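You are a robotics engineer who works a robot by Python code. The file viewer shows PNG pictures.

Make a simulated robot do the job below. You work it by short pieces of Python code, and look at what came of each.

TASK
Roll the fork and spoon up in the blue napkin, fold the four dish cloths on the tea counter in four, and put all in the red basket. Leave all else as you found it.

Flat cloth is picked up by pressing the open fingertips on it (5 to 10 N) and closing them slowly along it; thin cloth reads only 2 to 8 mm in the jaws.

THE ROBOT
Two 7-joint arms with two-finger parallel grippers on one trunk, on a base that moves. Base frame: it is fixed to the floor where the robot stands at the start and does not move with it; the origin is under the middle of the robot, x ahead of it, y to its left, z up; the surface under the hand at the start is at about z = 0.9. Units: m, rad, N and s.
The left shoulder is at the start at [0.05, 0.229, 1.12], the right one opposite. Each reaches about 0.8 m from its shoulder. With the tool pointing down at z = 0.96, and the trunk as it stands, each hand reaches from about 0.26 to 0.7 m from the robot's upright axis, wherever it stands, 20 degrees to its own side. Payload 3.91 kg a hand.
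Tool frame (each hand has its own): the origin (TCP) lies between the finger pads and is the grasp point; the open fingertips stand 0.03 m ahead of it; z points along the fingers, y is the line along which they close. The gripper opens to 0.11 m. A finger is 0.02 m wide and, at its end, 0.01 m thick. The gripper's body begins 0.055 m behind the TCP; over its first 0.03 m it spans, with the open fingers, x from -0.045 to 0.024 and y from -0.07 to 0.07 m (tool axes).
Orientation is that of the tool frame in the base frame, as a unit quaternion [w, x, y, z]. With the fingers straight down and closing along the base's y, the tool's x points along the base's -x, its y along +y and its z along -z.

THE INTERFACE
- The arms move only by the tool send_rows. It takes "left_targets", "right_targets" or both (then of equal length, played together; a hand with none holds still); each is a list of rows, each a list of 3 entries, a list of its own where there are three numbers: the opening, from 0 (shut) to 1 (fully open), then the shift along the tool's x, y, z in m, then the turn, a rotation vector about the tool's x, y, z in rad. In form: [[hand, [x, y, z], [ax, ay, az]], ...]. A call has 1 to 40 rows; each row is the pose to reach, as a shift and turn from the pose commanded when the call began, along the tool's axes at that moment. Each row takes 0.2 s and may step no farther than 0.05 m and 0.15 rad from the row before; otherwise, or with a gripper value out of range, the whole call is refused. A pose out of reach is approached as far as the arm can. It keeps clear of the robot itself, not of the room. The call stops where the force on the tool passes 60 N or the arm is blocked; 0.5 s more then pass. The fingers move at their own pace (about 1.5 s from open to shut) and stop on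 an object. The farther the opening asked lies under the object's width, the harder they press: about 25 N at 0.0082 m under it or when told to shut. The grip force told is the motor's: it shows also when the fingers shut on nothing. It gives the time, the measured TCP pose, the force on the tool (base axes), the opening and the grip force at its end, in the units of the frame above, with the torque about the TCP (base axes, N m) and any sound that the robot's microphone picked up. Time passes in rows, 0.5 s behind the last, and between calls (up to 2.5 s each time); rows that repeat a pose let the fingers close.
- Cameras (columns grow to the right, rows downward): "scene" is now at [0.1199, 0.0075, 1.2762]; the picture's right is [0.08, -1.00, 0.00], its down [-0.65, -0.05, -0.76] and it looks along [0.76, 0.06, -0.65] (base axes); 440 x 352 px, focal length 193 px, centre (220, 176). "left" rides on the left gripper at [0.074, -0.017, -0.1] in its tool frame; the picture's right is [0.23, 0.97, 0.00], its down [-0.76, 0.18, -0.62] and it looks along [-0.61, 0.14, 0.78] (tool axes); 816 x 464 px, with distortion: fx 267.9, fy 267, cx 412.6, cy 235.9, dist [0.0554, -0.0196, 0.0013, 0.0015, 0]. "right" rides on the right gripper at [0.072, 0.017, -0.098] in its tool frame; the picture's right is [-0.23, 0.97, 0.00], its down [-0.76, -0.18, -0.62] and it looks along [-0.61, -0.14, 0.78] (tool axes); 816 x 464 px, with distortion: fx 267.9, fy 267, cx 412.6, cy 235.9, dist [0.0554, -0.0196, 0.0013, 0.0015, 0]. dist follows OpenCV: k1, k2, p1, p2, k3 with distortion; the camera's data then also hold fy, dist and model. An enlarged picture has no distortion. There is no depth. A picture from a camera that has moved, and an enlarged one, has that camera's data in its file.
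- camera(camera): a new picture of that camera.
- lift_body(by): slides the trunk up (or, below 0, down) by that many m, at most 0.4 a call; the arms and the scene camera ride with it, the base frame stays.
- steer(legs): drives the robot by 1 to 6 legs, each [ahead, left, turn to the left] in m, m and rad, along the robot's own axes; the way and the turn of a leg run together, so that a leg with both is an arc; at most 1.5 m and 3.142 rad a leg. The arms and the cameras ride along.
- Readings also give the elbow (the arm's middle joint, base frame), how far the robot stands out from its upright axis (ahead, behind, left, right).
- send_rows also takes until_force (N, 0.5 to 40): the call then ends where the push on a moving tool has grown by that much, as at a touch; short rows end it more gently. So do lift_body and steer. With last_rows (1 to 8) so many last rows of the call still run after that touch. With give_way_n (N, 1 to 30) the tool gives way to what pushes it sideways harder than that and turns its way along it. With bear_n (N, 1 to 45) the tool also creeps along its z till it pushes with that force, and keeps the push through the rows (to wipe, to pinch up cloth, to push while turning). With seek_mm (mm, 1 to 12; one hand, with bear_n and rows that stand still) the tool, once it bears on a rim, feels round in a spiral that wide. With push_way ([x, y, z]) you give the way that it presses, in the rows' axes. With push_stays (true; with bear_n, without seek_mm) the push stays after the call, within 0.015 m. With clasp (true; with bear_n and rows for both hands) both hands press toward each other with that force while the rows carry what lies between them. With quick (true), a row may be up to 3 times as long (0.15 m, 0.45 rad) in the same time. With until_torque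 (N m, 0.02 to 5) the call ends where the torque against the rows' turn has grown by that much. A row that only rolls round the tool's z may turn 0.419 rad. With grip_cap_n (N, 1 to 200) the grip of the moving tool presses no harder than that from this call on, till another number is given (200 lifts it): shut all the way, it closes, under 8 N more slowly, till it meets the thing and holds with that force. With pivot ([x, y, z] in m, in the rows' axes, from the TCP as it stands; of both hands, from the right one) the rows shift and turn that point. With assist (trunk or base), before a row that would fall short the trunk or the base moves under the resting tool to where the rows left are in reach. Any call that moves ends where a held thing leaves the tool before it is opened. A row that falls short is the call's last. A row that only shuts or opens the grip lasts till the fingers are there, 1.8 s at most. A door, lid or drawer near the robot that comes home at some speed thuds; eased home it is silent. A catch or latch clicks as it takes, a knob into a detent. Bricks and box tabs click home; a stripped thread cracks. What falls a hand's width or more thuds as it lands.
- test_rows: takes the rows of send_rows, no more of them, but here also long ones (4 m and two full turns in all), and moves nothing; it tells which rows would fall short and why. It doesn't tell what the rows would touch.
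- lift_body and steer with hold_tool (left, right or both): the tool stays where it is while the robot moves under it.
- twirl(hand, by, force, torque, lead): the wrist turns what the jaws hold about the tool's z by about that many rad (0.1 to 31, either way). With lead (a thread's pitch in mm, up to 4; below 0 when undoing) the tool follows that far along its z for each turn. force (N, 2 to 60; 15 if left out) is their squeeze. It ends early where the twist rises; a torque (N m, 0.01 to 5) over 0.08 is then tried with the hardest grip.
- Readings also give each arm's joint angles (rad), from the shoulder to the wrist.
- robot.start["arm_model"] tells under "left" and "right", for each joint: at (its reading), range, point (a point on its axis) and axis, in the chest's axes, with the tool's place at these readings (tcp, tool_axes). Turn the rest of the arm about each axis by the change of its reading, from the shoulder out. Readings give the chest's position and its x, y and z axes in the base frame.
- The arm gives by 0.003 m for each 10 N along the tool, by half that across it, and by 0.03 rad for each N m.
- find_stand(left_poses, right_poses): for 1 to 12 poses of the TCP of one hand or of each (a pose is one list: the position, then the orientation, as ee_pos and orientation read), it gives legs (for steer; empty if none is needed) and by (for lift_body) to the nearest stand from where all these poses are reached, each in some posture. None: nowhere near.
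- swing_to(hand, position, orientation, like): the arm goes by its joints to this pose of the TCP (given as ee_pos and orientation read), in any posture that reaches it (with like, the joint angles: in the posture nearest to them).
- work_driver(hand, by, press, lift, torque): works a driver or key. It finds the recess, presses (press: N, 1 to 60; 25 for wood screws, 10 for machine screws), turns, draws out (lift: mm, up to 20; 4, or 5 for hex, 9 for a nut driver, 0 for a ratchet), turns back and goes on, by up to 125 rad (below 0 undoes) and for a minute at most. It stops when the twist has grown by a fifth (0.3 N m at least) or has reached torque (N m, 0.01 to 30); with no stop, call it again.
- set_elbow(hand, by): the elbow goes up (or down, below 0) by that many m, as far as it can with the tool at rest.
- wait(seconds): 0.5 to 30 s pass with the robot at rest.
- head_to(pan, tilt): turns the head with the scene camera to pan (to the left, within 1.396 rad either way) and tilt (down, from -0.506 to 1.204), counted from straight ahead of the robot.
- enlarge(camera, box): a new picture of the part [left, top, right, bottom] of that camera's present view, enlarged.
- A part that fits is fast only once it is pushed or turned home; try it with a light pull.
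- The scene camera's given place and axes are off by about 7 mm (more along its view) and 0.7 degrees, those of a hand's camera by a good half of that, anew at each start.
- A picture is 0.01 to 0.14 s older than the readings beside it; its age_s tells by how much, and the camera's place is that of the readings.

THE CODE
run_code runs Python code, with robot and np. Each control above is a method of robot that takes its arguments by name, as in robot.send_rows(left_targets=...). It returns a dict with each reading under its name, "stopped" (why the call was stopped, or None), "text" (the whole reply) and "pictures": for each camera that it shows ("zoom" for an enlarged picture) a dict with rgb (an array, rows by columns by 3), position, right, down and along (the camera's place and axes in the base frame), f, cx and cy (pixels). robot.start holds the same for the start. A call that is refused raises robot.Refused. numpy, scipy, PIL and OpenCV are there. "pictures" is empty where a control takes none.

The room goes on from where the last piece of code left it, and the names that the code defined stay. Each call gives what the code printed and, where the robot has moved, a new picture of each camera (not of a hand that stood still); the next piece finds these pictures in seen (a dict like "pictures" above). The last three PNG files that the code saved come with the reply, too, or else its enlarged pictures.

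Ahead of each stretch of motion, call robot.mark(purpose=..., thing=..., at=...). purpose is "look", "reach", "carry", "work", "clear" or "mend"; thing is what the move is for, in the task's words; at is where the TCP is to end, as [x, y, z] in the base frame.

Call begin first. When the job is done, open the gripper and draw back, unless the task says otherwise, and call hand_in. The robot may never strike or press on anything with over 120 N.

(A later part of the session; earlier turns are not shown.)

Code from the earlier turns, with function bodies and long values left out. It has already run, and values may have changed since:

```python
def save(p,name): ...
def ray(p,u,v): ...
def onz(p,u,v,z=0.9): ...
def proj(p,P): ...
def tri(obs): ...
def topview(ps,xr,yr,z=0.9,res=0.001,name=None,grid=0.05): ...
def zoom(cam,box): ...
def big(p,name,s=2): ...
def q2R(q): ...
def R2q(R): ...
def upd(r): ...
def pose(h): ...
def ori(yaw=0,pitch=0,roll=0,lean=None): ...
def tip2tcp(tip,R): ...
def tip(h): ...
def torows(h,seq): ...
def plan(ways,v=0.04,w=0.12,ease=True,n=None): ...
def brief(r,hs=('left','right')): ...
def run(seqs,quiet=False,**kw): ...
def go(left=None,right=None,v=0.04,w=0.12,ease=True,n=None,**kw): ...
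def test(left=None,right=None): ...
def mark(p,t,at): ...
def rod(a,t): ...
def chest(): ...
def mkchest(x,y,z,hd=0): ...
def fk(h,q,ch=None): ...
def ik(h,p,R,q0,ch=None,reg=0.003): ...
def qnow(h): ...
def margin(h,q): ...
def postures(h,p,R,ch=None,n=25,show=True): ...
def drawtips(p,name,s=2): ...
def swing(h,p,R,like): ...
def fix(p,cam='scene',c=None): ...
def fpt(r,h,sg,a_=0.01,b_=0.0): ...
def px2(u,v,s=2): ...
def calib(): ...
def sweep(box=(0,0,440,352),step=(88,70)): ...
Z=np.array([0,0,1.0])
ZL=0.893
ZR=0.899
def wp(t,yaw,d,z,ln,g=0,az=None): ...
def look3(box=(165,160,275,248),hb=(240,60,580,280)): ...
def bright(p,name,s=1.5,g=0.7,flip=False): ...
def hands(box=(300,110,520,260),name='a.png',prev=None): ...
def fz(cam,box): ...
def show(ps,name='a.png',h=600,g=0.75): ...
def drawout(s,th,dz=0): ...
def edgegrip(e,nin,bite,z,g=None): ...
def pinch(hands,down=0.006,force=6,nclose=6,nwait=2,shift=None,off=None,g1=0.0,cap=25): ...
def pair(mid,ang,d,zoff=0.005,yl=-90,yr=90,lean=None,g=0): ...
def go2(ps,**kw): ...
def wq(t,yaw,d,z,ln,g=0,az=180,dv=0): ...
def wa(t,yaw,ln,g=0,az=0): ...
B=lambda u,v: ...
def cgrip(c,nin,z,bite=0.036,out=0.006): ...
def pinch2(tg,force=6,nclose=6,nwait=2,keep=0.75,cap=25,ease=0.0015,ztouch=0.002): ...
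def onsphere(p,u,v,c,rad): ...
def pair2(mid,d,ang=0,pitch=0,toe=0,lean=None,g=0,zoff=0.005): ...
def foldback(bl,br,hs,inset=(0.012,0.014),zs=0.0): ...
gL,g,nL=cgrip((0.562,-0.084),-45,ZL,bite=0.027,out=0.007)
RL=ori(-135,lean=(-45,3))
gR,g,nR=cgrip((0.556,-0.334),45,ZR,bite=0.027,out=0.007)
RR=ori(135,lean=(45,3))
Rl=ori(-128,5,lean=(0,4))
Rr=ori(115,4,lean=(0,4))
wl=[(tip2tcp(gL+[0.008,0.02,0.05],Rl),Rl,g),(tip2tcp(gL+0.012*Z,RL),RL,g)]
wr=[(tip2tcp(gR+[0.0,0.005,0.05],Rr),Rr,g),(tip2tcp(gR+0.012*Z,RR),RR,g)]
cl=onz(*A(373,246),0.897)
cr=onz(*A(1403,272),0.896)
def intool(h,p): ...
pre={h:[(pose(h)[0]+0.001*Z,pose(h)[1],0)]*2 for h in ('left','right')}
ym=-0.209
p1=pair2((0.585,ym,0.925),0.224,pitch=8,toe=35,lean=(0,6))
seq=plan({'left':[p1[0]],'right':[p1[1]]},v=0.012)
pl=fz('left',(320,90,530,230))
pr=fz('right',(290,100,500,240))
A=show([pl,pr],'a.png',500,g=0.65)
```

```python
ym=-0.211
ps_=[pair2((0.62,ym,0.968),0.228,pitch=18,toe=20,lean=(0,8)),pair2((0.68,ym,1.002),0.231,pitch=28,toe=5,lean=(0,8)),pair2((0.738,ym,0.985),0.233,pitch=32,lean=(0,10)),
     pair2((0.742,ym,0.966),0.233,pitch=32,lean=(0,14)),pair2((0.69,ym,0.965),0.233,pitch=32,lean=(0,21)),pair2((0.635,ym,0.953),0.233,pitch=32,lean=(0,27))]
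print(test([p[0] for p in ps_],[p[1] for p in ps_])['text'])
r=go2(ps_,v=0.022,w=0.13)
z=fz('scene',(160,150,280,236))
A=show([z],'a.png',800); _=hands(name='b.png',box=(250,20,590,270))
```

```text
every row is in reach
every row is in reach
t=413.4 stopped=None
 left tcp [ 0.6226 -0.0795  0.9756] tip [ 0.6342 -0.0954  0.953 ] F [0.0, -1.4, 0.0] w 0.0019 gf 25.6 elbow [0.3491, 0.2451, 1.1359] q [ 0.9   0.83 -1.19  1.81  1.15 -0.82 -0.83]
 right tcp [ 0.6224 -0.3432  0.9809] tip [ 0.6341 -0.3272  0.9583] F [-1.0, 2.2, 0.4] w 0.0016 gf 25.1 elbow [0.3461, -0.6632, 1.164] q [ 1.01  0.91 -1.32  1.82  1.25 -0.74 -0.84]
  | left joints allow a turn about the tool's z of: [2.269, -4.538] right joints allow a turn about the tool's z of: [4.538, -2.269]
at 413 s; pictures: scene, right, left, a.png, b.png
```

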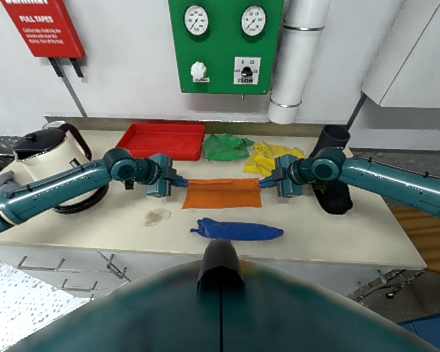

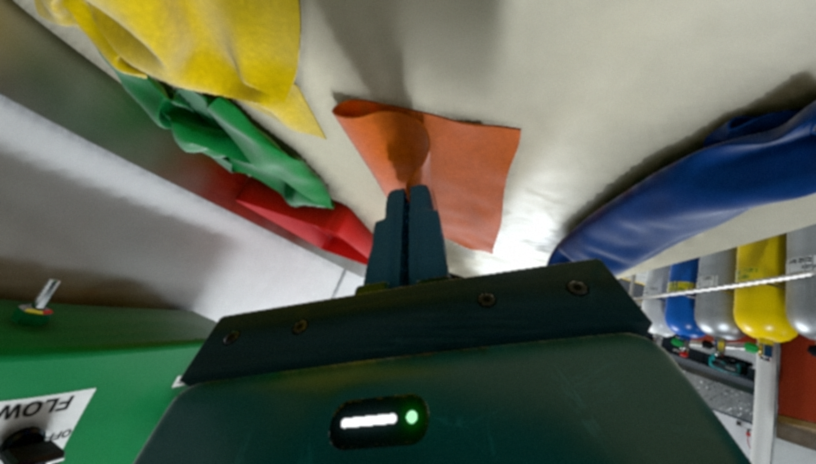

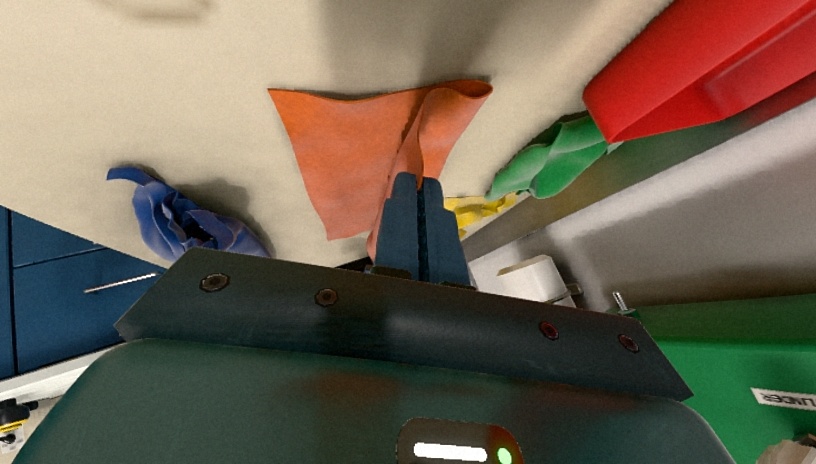

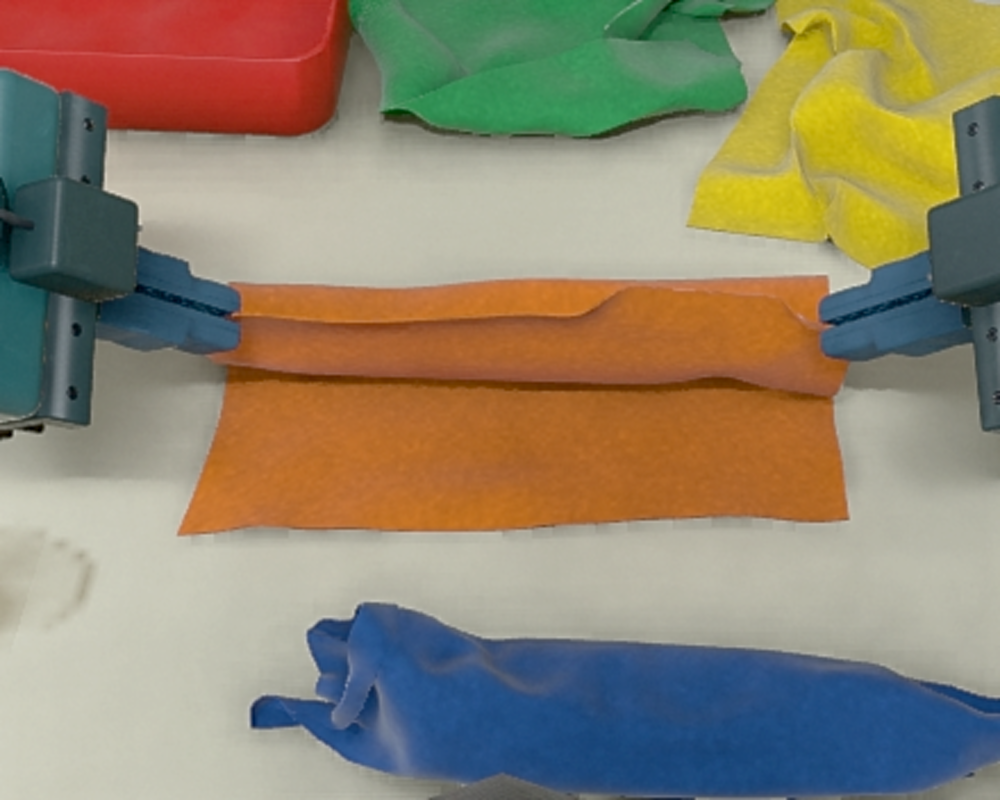

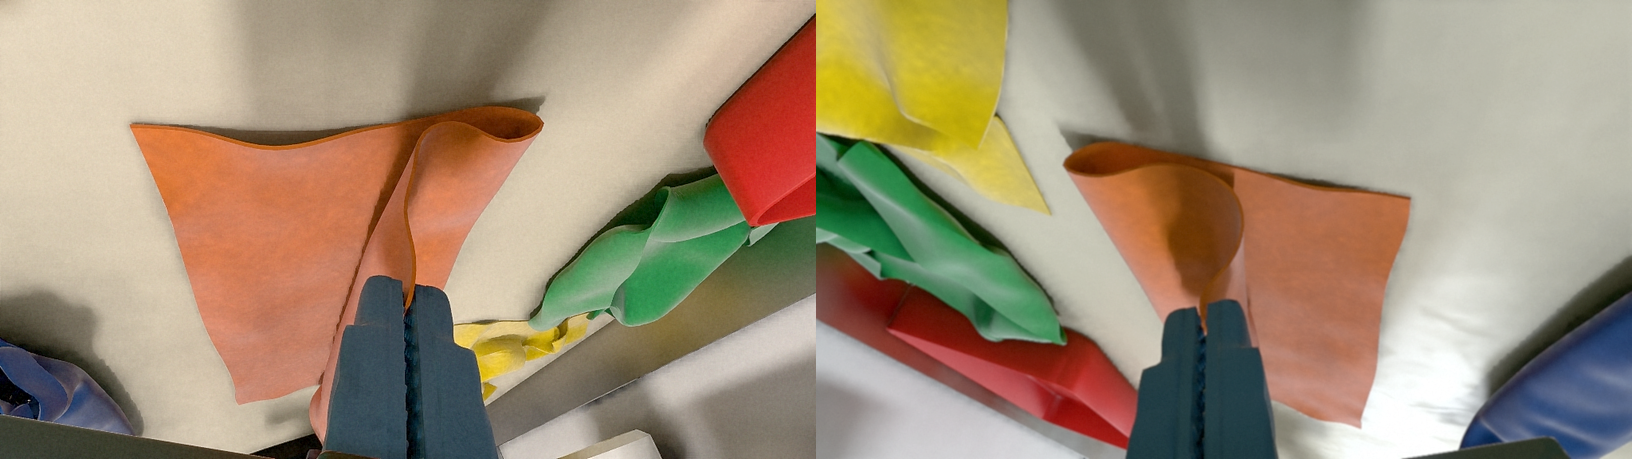

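```python
bl=onz(*A(178,535),0.895); br=onz(*A(848,519),0.895); print(bl,br,onz(*A(235,285),0.9),onz(*A(825,277),0.9))
mark('work','orange dish cloth, first fold',[0.58,-0.207,0.935])
x0=(bl[0]+br[0])/2; ym=-0.207; ang=np.degrees(np.arctan2(br[0]-bl[0],bl[1]-br[1])); print(ang)
ps_=[pair2((x0+0.015,ym,0.932),0.234,ang=ang,pitch=33,lean=(0,30)),pair2((x0+0.003,ym,0.911),0.234,ang=ang,pitch=33,lean=(0,31))]
r=go2(ps_,v=0.016)
z=fz('scene',(160,150,280,236))
A=show([z],'a.png',800); _=hands(name='b.png',box=(250,60,590,270))
```

```text
[ 0.57885124 -0.07778089  0.895     ] [ 0.58682762 -0.33598327  0.895     ] [ 0.70404765 -0.08601718  0.9       ] [ 0.7096991  -0.34338408  0.9       ]
1.7694172225531577
t=415.1 stopped=None
 left tcp [ 0.5697 -0.0735  0.9326] tip [ 0.5829 -0.0899  0.9112] F [0.1, -2.4, 0.1] w 0.0019 gf 24.4 elbow [0.3062, 0.2649, 1.12] q [ 0.7   0.93 -1.2   1.96  0.88 -0.66 -0.68]
 right tcp [ 0.5776 -0.34    0.9373] tip [ 0.5901 -0.3237  0.9154] F [-1.4, 3.6, 0.3] w 0.0016 gf 25.0 elbow [0.3191, -0.6729, 1.148] q [ 0.86  0.97 -1.35  1.92  1.01 -0.61 -0.77]
  | left joints allow a turn about the tool's z of: [4.014, -4.538] right joints allow a turn about the tool's z of: [4.712, -4.014]
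at 415 s; pictures: scene, right, left, a.png, b.png
```

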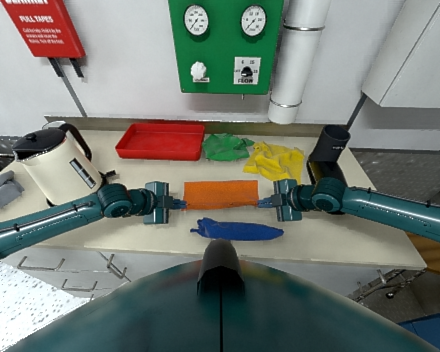

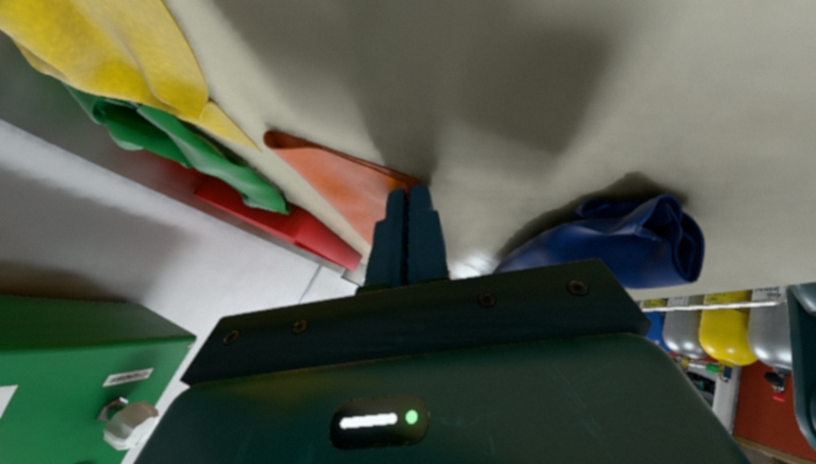

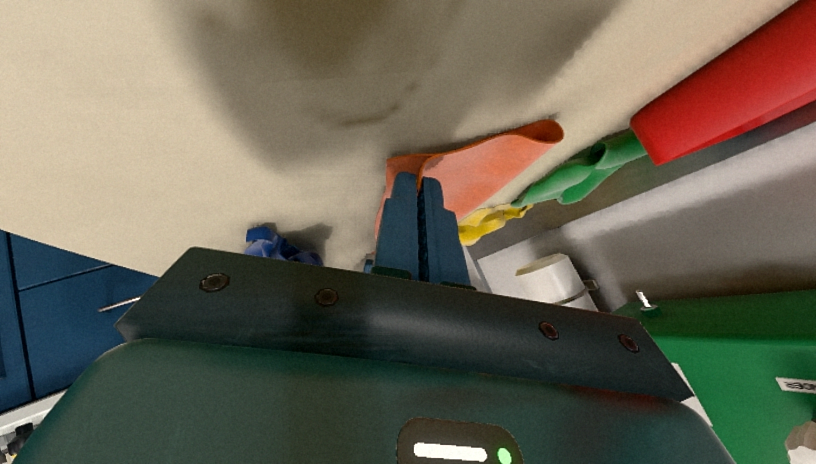

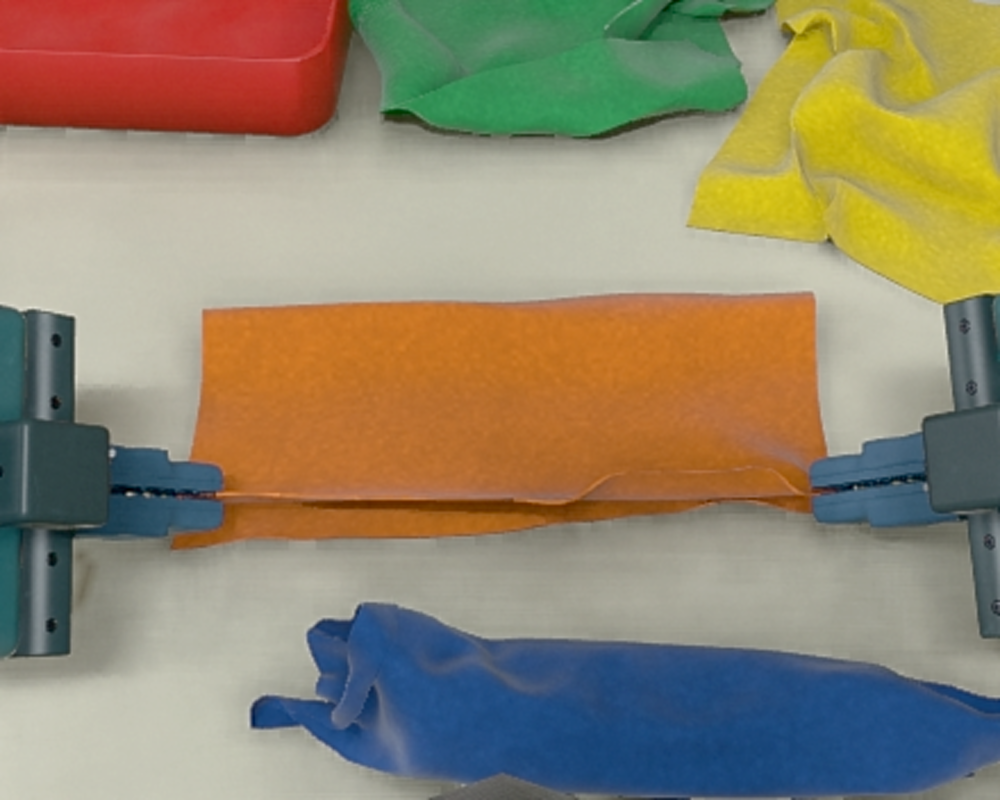

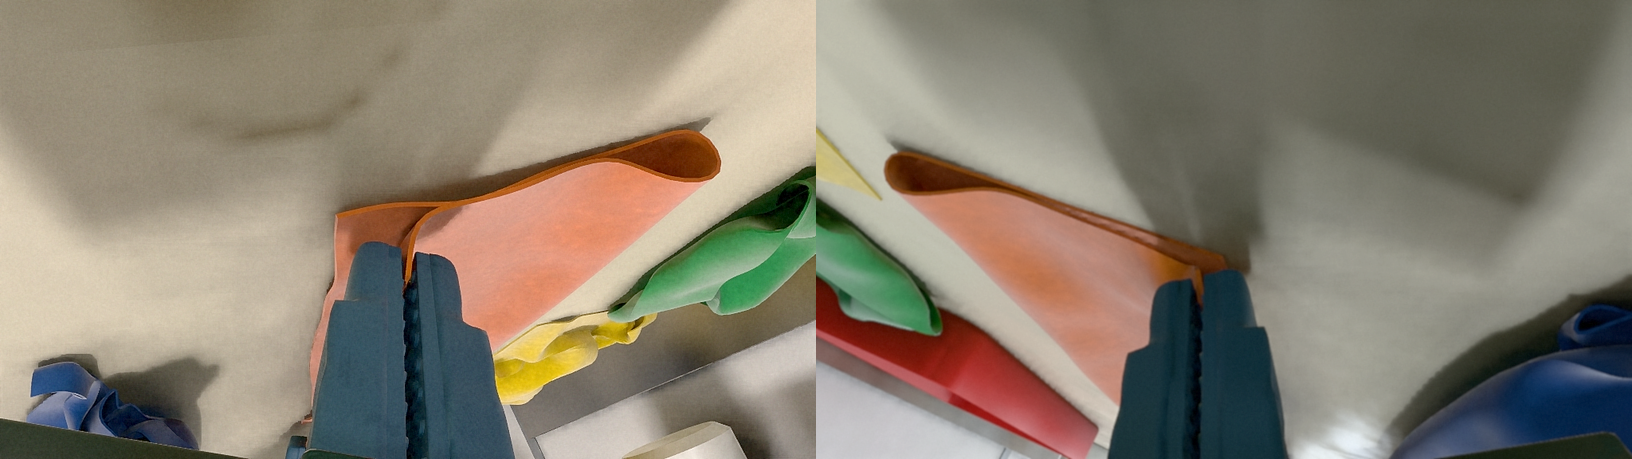

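```python
mark('clear','orange dish cloth',[0.62,-0.02,1.02])
def release(x,ym,d,ang,endl,endr,pitch=33):
    a=pair2((x+0.003,ym,0.910),d-0.004,ang=ang,pitch=pitch,lean=(0,31),g=0.0)
    b=pair2((x+0.003,ym,0.911),d-0.004,ang=ang,pitch=pitch,lean=(0,31),g=0.13)
    c=pair2((x-0.014,ym,0.913),d+0.004,ang=ang,pitch=pitch-1,lean=(0,30),g=0.16)
    e=pair2((x-0.024,ym,0.935),d+0.035,ang=ang,pitch=pitch-5,lean=(0,26),g=0.25)
    seq=plan({'left':[c[0],e[0]]+endl,'right':[c[1],e[1]]+endr},v=[0.008,0.02]+[0.035]*len(endl),w=0.14)
    for i,h in enumerate(('left','right')):
        seq[h]=[a[i],b[i],b[i]]+[(p,R,max(g,0.13)) for p,R,g in seq[h][1:]]
    return run(seq)
Rl=ori(-120,12,lean=(0,8)); Rr=ori(65,12,lean=(0,8))
r=release(x0+0.003,ym,0.234,ang,[(tip2tcp([0.61,-0.015,0.99],Rl),Rl,0.32)],[(tip2tcp([0.56,-0.31,1.0],Rr),Rr,0.32)])
ps=sweep((170,160,290,230),step=(60,48))
_=topview(ps,(0.53,0.75),(-0.37,-0.04),z=0.897,res=0.00025,name='top.png',grid=0.02)
```

```text
t=418.3 stopped=None
 left tcp [ 0.6089 -0.0089  1.0197] tip [ 0.6098 -0.0142  0.9902] F [-0.3, -0.1, 0.1] w 0.0360 gf 0.0 elbow [0.3891, 0.2352, 1.189] q [ 1.2   0.79 -1.25  1.68  1.41 -1.49 -1.26]
 right tcp [ 0.5527 -0.3168  1.0288] tip [ 0.5595 -0.3113  1.0001] F [0.1, 0.9, 0.5] w 0.0360 gf 0.0 elbow [0.391, -0.6259, 1.1739] q [ 1.14  0.75 -1.26  2.04  1.14 -1.46  0.08]
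  | left joints allow a turn about the tool's z of: [1.745, -4.363] right joints allow a turn about the tool's z of: [3.316, -3.142]
at 418 s; pictures: scene, right, left, top.png
```

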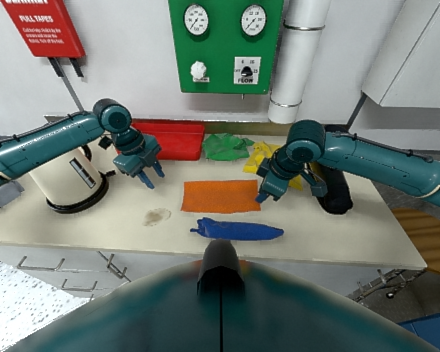

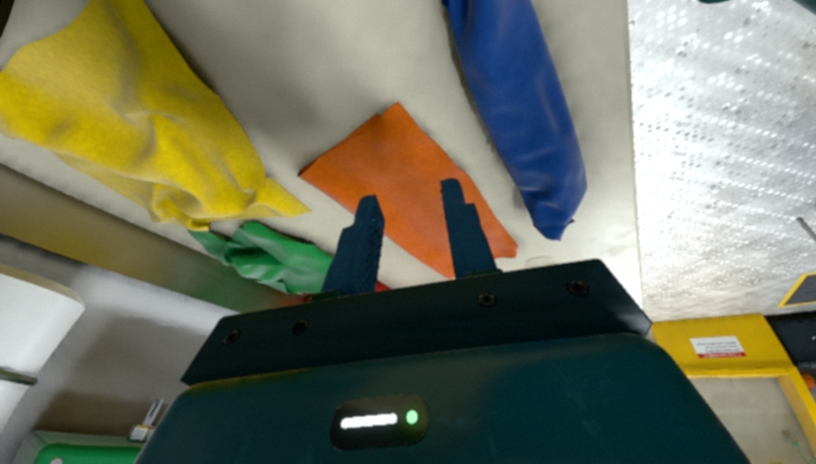

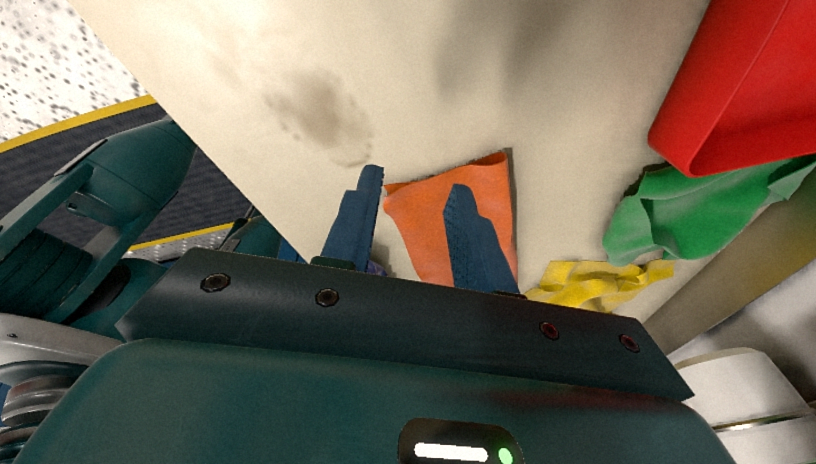

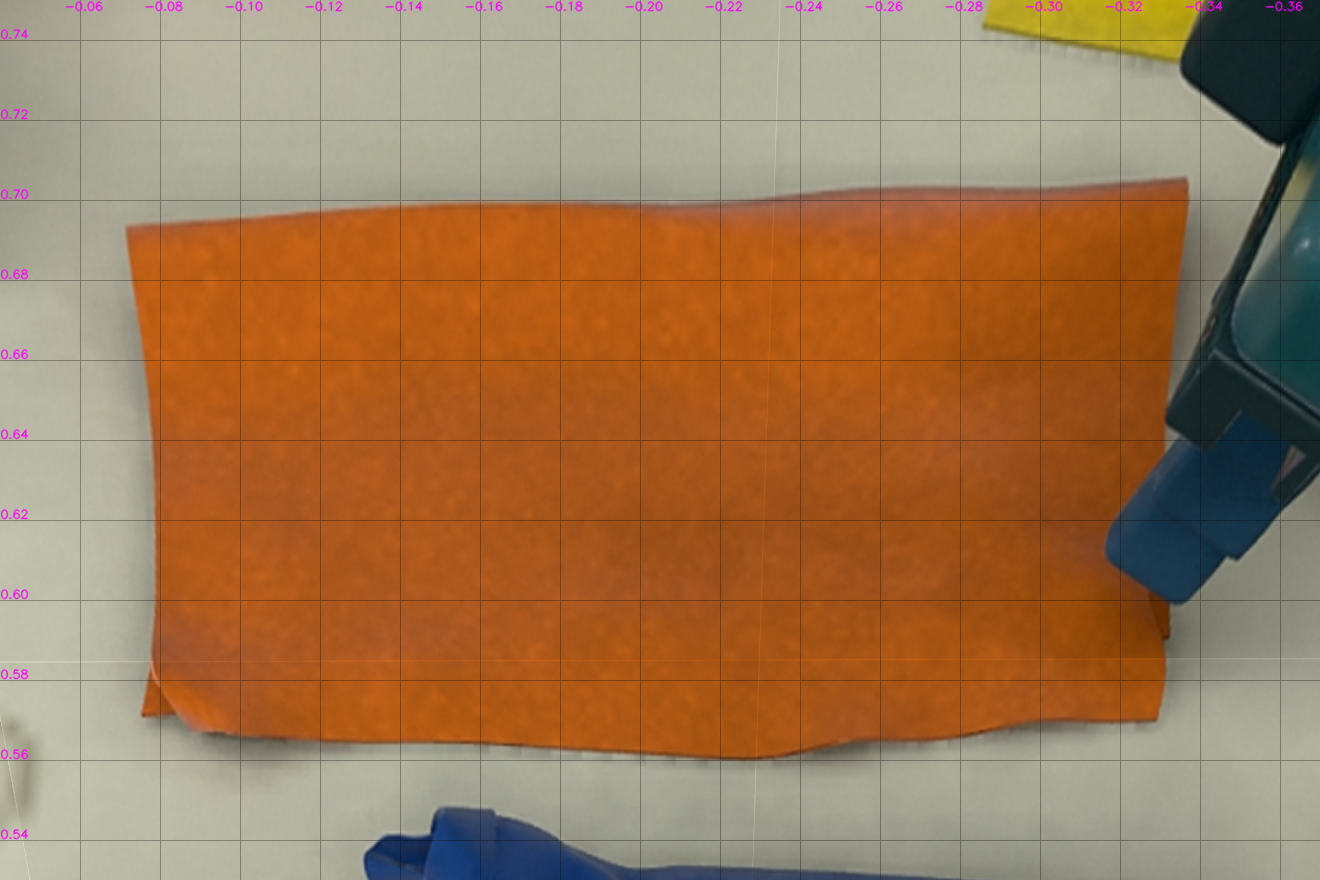

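```python
for pit in (0,6,10,14,18,24):
    RL=ori(-180,pit,lean=(-90,3)); RR=ori(0,pit,lean=(-90,3))
    tl=np.array([0.678,-0.086,ZL+0.003]); tr=np.array([0.584,-0.088,ZR+0.003])
    t=test([(tip2tcp(tl+0.05*Z,RL),RL,0.3),(tip2tcp(tl,RL),RL,0.3)],[(tip2tcp(tr+0.05*Z,RR),RR,0.3),(tip2tcp(tr,RR),RR,0.3)])
    print(pit)
```

```text
every row is in reach
0
every row is in reach
6
every row is in reach
10
every row is in reach
14
every row is in reach
18
left hand would fall short: row 1, 2 (row 1: the arm is stretched; short by 0.006 m and 0.052 rad; the last pose is in reach with the trunk moved by -0.1 m; with assist the robot looks for a place from which the rows are in reach)
24
at 418 s; pictures: scene
```

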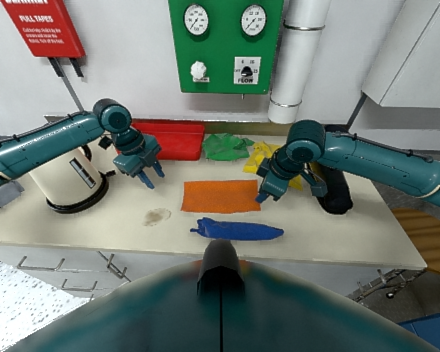

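```python
gL,g,nL=edgegrip((0.679,-0.077),-90,0.027,ZL); RL=ori(-180,5,lean=(-90,3))
gR,g,nR=edgegrip((0.584,-0.078),-90,0.027,ZR); RR=ori(0,8,lean=(-90,3))
mark('reach','orange dish cloth, left end of the strip',tip2tcp(gR,RR))
Rl=ori(-160,10,lean=(0,2)); Rr=ori(20,12,lean=(0,2))
wl=[(tip2tcp([0.675,-0.045,0.965],Rl),Rl,g),(tip2tcp(gL+[0.002,0,0.028],RL),RL,g)]
wr=[(tip2tcp([0.565,-0.17,0.97],Rr),Rr,g),(tip2tcp(gR+[-0.003,0,0.028],RR),RR,g)]
test(wl,wr)
r=go(left=wl,right=wr,v=0.035,w=0.14)
pl=fz('left',(300,100,520,250)); pr=fz('right',(300,110,520,260))
A=show([pl,pr],'a.png',500,g=0.65)
z=fz('scene',(110,100,260,220)); _=show([z],'b.png',700)
```

```text
every row is in reach
t=420.8 stopped=None
 left tcp [ 0.6836 -0.0847  0.9506] tip [ 0.681  -0.0863  0.9208] F [-0.2, -0.1, 0.2] w 0.0360 gf 0.0 elbow [0.458, 0.1001, 1.175] q [ 1.24  0.3  -1.38  1.    1.35 -1.51 -2.46]
 right tcp [ 0.576  -0.0853  0.9574] tip [ 0.58   -0.0868  0.9277] F [0.7, 1.1, 1.2] w 0.0360 gf 0.1 elbow [0.438, -0.3542, 1.1301] q [ 1.08 -0.18 -1.32  1.15  0.84 -1.66  1.22]
  | left joints allow a turn about the tool's z of: [0.524, -5.585] right joints allow a turn about the tool's z of: [1.92, -4.363]
at 421 s; pictures: scene, right, left, a.png, b.png
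```

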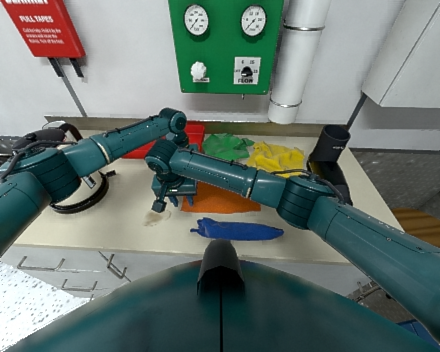

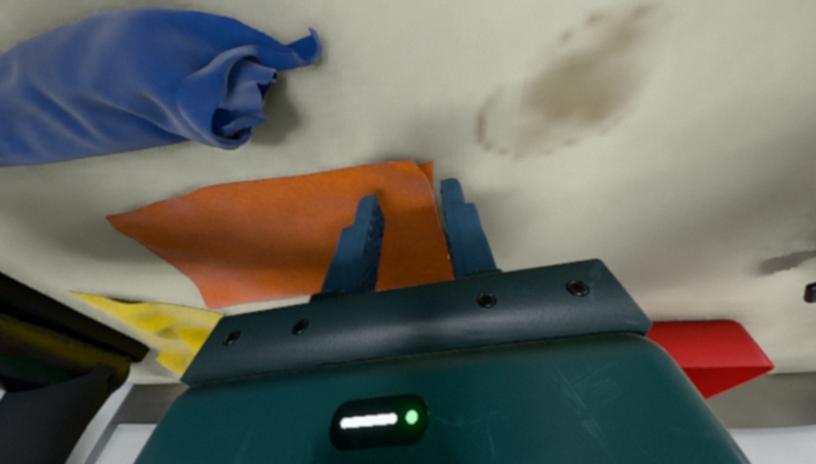

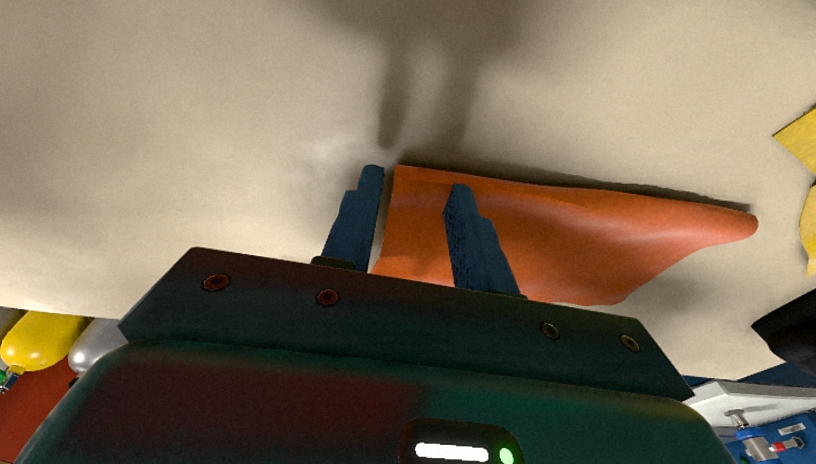

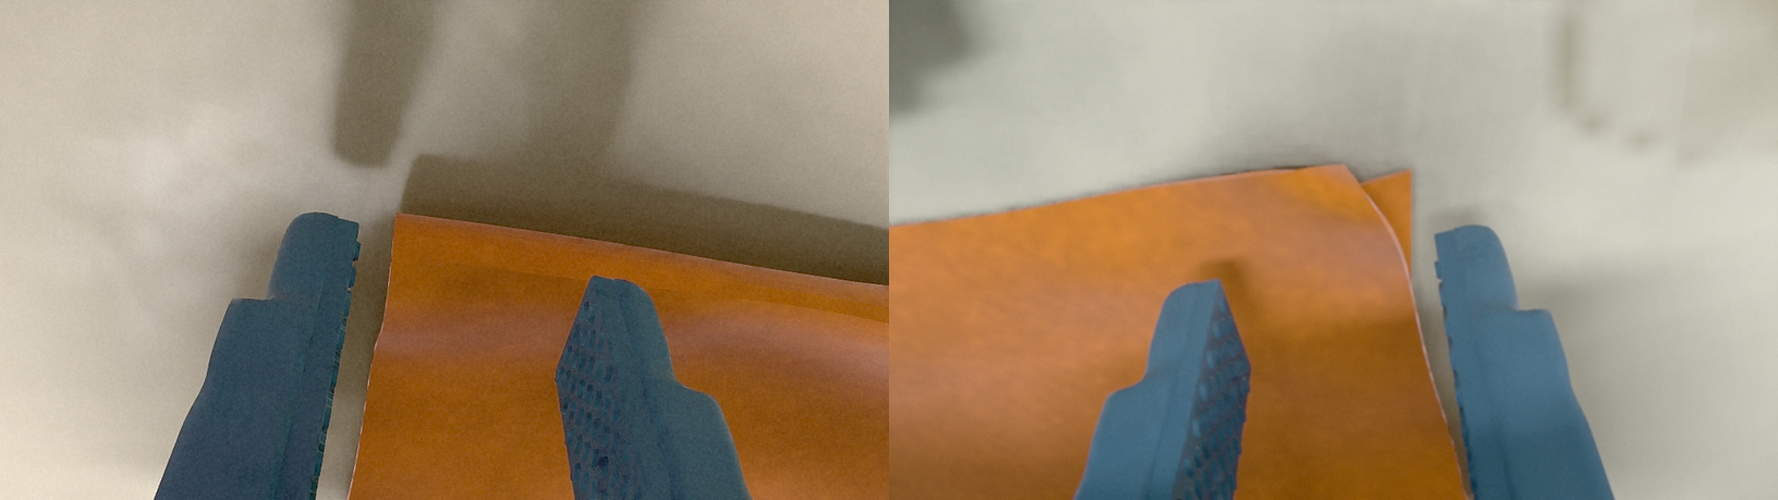

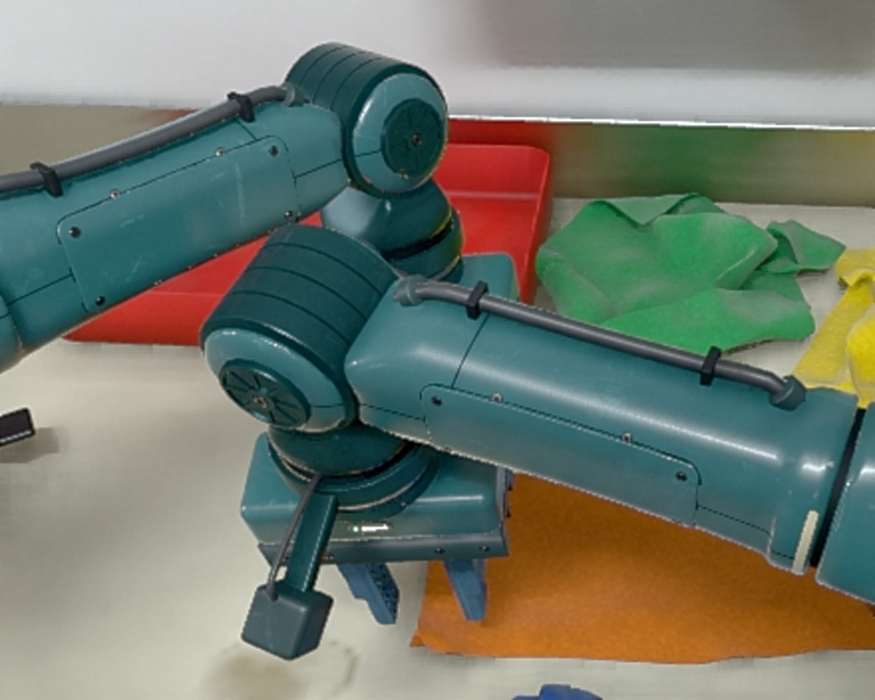

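```python
print(onz(*A(397,213),0.903),onz(*A(372,370),0.899),onz(*A(350,490),0.897))
print(onz(*A(1410,170),0.895),onz(*A(1412,280),0.897),onz(*A(1462,490),0.897))
gL,g,nL=edgegrip((0.679,-0.078),-90,0.028,ZL); gR,g,nR=edgegrip((0.584,-0.077),-90,0.028,ZR)
pre=plan({'left':[(tip2tcp(gL+0.012*Z,RL),RL,g)],'right':[(tip2tcp(gR+0.012*Z,RR),RR,g)]},v=0.015,ease=False)
run(pre,quiet=True)
r=pinch2({'left':(gL,RL,nL),'right':(gR,RR,nR)},nclose=7,keep=0.7,force=6,ztouch=0.004)
pl=fz('left',(300,100,520,250)); pr=fz('right',(300,110,520,260))
A=show([pl,pr],'a.png',500,g=0.65)
```

```text
[ 0.68462934 -0.07577538  0.903     ] [ 0.64568887 -0.07771506  0.899     ] [ 0.60659058 -0.07884684  0.897     ]
[ 0.57739651 -0.0733548   0.895     ] [ 0.6006486  -0.07699916  0.897     ] [ 0.6682715  -0.07564984  0.897     ]
t=424.6 stopped=None
 left tcp [ 0.6812 -0.0991  0.9264] tip [ 0.6787 -0.1005  0.8965] F [-0.5, 0.6, 5.9] w 0.0048 gf 2.6 elbow [0.4571, 0.0831, 1.163] q [ 1.2   0.24 -1.39  0.94  1.32 -1.47 -2.47]
 right tcp [ 0.5796 -0.0965  0.9329] tip [ 0.5837 -0.0981  0.9032] F [1.6, 1.9, 6.3] w 0.0025 gf 24.6 elbow [0.4339, -0.3617, 1.119] q [ 1.04 -0.15 -1.33  1.14  0.81 -1.61  1.21]
  | left joints allow a turn about the tool's z of: [0.524, -5.585] right joints allow a turn about the tool's z of: [2.094, -4.363]
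at 425 s; pictures: scene, right, left, a.png
```

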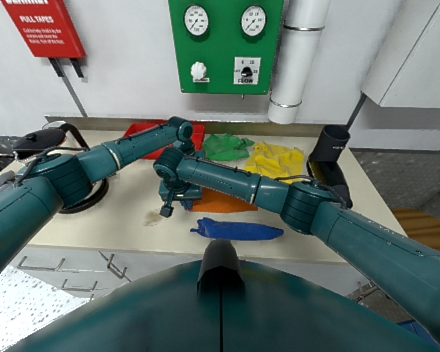

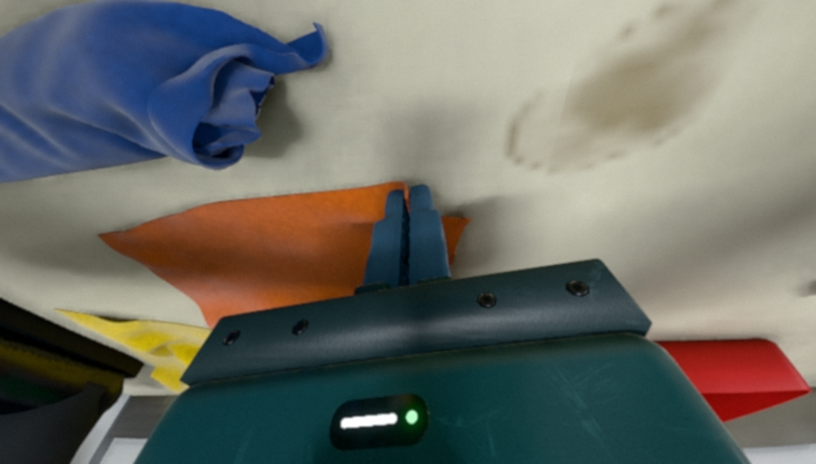

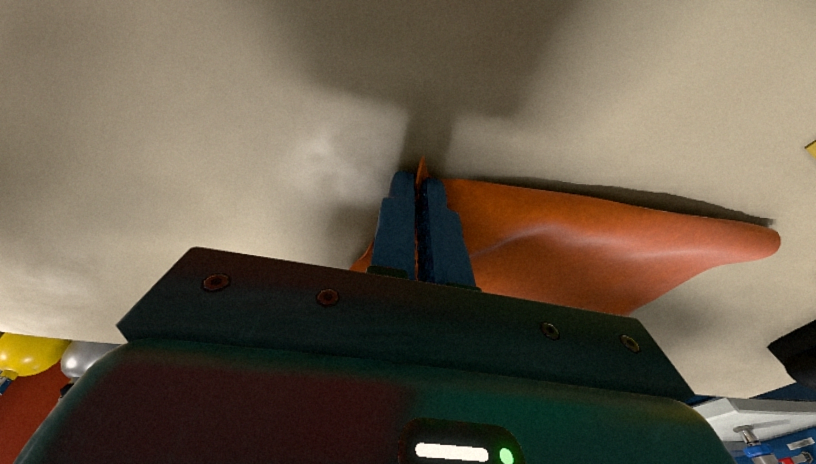

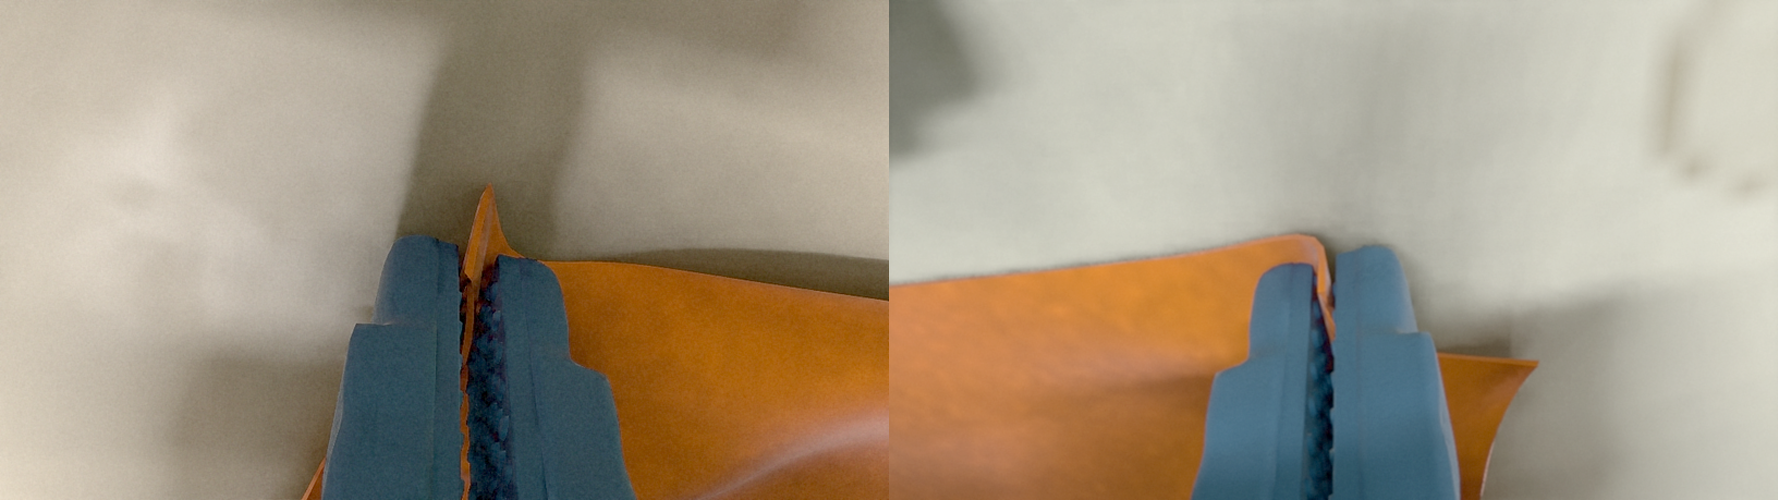

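```python
print(onz(*A(1538,362),0.896),onz(*A(1538,362),0.905))
mark('mend','orange dish cloth, loose corners',[0.59,-0.085,0.945])
RL2=ori(-180,15,lean=(-90,3)); tl=tip('left')
RR=ori(0,1,lean=(-90,7)); g=0.038/0.11
P,R=pose('right'); Pl,Rl=pose('left')
seq=plan({'left':[(tip2tcp(tl+[0.001,0,0.004],RL2),RL2,0)],'right':[(tip2tcp([0.588,-0.086,ZR+0.018],RR),RR,g)]},v=0.008,w=0.05)
seq['left']=[(Pl+0.001*Z,Rl,0)]*2+seq['left']; seq['right']=[(P+0.003*Z,R,0.1),(P+0.006*Z,R,0.15)]+[(p,R_,max(g_,0.2)) for p,R_,g_ in seq['right']]
r=run(seq)
pr=fz('right',(320,130,500,250)); z=fz('scene',(160,185,210,225))
A=show([pr,z],'a.png',600,g=0.65)
```

```text
[ 0.60972659 -0.06695577  0.896     ] [ 0.60116993 -0.06753767  0.905     ]
t=426.7 stopped=stopped in row 6 (left hand): the arm was blocked (arm near the other arm); the commanded pose is now the measured one
 left tcp [ 0.6845 -0.0994  0.9271] tip [ 0.6793 -0.1008  0.8976] F [-0.3, 0.0, 1.1] w 0.0025 gf 25.4 elbow [0.4679, 0.061, 1.1859] q [ 1.3   0.17 -1.58  0.76  1.56 -1.46 -2.56]
 right tcp [ 0.584  -0.0913  0.9373] tip [ 0.5864 -0.0939  0.9075] F [0.6, 0.8, 0.9] w 0.0339 gf 0.1 elbow [0.4338, -0.343, 1.129] q [ 1.06 -0.22 -1.31  1.02  0.85 -1.65  1.15]
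  | left joints allow a turn about the tool's z of: [0.349, -5.411] right joints allow a turn about the tool's z of: [2.094, -4.189] stops so far: 1 stopped in row 6 (left hand): the arm was blocked (arm near the other arm); the commanded pose is now the measured one
at 427 s; pictures: scene, right, left, a.png
```

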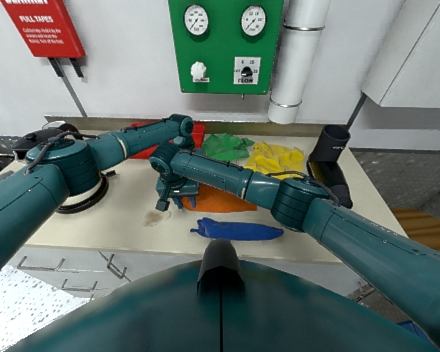

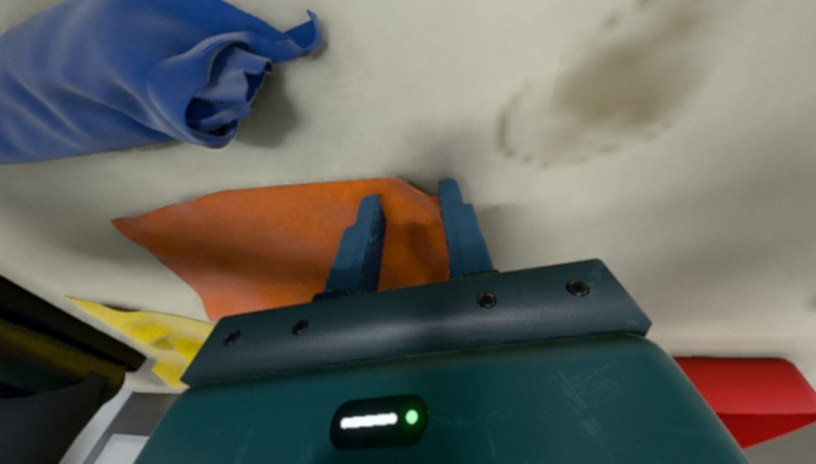

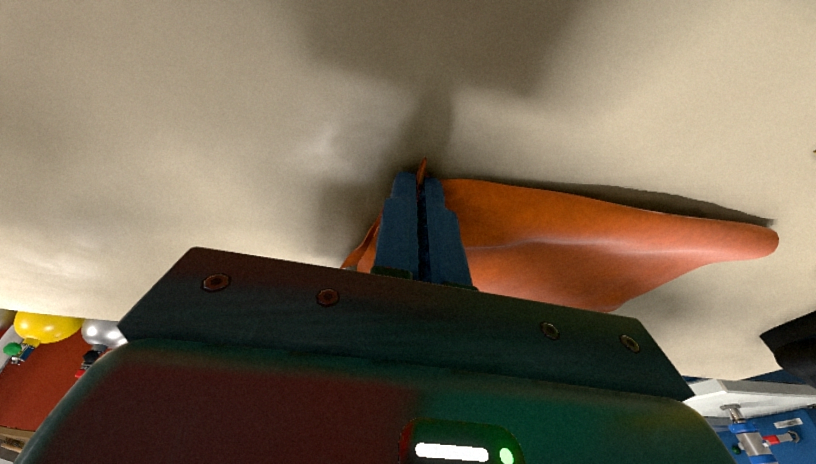

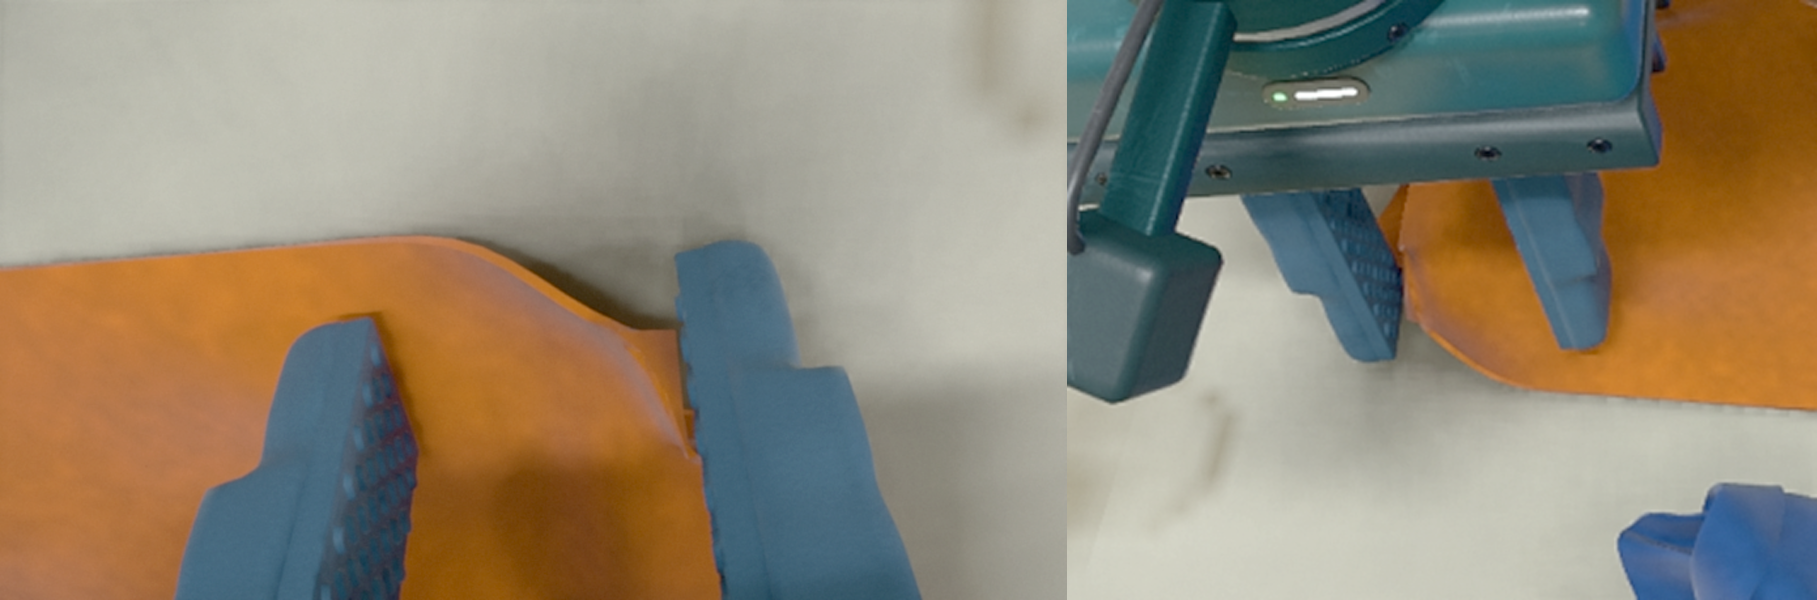

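```python
def segd(a,b,c,d,n=25):
    s=np.linspace(0,1,n)[:,None]; P=a+(b-a)*s; Q=c+(d-c)*s
    return np.linalg.norm(P[:,None]-Q[None],axis=2).min()
def arms(pl,Rl,pr,Rr,ch=None,ql=None,qr=None):
    ql,e1,_=ik('left',pl,Rl,qnow('left') if ql is None else ql,ch); qr,e2,_=ik('right',pr,Rr,qnow('right') if qr is None else qr,ch)
    L=fk('left',ql,ch)[2]; Rt=fk('right',qr,ch)[2]
    return ql,qr,L,Rt,max(e1,e2)
L=fk('left',qnow('left'))[2]; Rt=fk('right',qnow('right'))[2]
print(L.round(3)); print(Rt.round(3)); print('now',segd(L[3],L[5],Rt[3],Rt[5]))
c0,C0=chest()
RL=ori(-180,8,lean=(-90,3)); RR=ori(0,3,lean=(-90,7))
for dx,dy in [(0,0),(0.07,0),(0,0.1),(0.07,0.1),(0.1,0.12),(0.1,0.2)]:
    ch=(c0+[dx,dy,0],C0)
    ql,qr,L,Rt,e=arms(tip2tcp([0.679,-0.1,0.897],RL),RL,tip2tcp([0.592,-0.082,0.902],RR),RR,ch)
    print(dx,dy,'gap %.3f'%segd(L[3],L[5],Rt[3],Rt[5]),'elbows',L[3].round(2),Rt[3].round(2),'e %.4f'%e)
```

```text
[[ 0.17  -0.036  1.269]
 [ 0.17   0.029  1.269]
 [ 0.258  0.044  1.244]
 [ 0.468  0.061  1.186]
 [ 0.555  0.024  1.161]
 [ 0.717 -0.09   1.114]
 [ 0.708 -0.093  1.059]]
[[ 0.17  -0.365  1.269]
 [ 0.17  -0.429  1.269]
 [ 0.25  -0.409  1.225]
 [ 0.434 -0.343  1.129]
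 [ 0.487 -0.262  1.12 ]
 [ 0.569 -0.075  1.126]
 [ 0.573 -0.079  1.071]]
now 0.06693767164389196
0 0 gap 0.050 elbows [0.47 0.07 1.19] [ 0.43 -0.31  1.14] e 0.0000
0.07 0 gap 0.079 elbows [0.52 0.13 1.18] [ 0.49 -0.34  1.11] e 0.0000
0 0.1 gap 0.048 elbows [0.46 0.07 1.19] [ 0.44 -0.32  1.11] e 0.0000
0.07 0.1 gap 0.086 elbows [0.54 0.15 1.18] [ 0.5  -0.34  1.09] e 0.0000
0.1 0.12 gap 0.097 elbows [0.57 0.17 1.17] [ 0.52 -0.35  1.08] e 0.0000
0.1 0.2 gap 0.095 elbows [0.56 0.16 1.18] [ 0.5  -0.34  1.09] e 0.0000
at 427 s; pictures: none, as the robot has not moved
```

```python
for pl_,ll,pr_,lr in [(5,3,8,3),(8,22,3,7),(8,28,3,7),(10,25,5,7),(5,25,5,7)]:
    RL=ori(-180,pl_,lean=(-90,ll)); RR=ori(0,pr_,lean=(-90,lr))
    ql,qr,L,Rt,e=arms(tip2tcp([0.679,-0.098,0.903],RL),RL,tip2tcp([0.595,-0.082,0.902],RR),RR)
    print(pl_,ll,pr_,lr,'gap %.3f'%segd(L[3],L[5],Rt[3],Rt[5]),'hands %.3f'%segd(L[5],L[6],Rt[5],Rt[6]),'elbows',L[3].round(2),Rt[3].round(2),'wrist',L[5].round(3),'e %.4f'%e)
pr=fz('right',(400,150,480,230)); z=fz('scene',(176,190,200,212)); pl=fz('left',(320,200,420,280))
A=show([pr,z],'a.png',560,g=0.55); _=show([pl],'b.png',400,g=0.55)
```

```text
5 3 8 3 gap 0.074 hands 0.122 elbows [0.46 0.09 1.19] [ 0.43 -0.34  1.13] wrist [ 0.698 -0.087  1.122] e 0.0000
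8 22 3 7 gap 0.093 hands 0.119 elbows [0.45 0.12 1.17] [ 0.43 -0.31  1.14] wrist [ 0.71  -0.016  1.105] e 0.0000
8 28 3 7 gap 0.107 hands 0.124 elbows [0.44 0.13 1.16] [ 0.43 -0.31  1.14] wrist [0.71  0.004 1.095] e 0.0000
10 25 5 7 gap 0.103 hands 0.132 elbows [0.45 0.11 1.16] [ 0.43 -0.32  1.14] wrist [ 0.717 -0.006  1.099] e 0.0000
5 25 5 7 gap 0.103 hands 0.118 elbows [0.44 0.14 1.16] [ 0.43 -0.32  1.14] wrist [ 0.698 -0.005  1.102] e 0.0000
at 427 s; pictures: a.png, b.png
```

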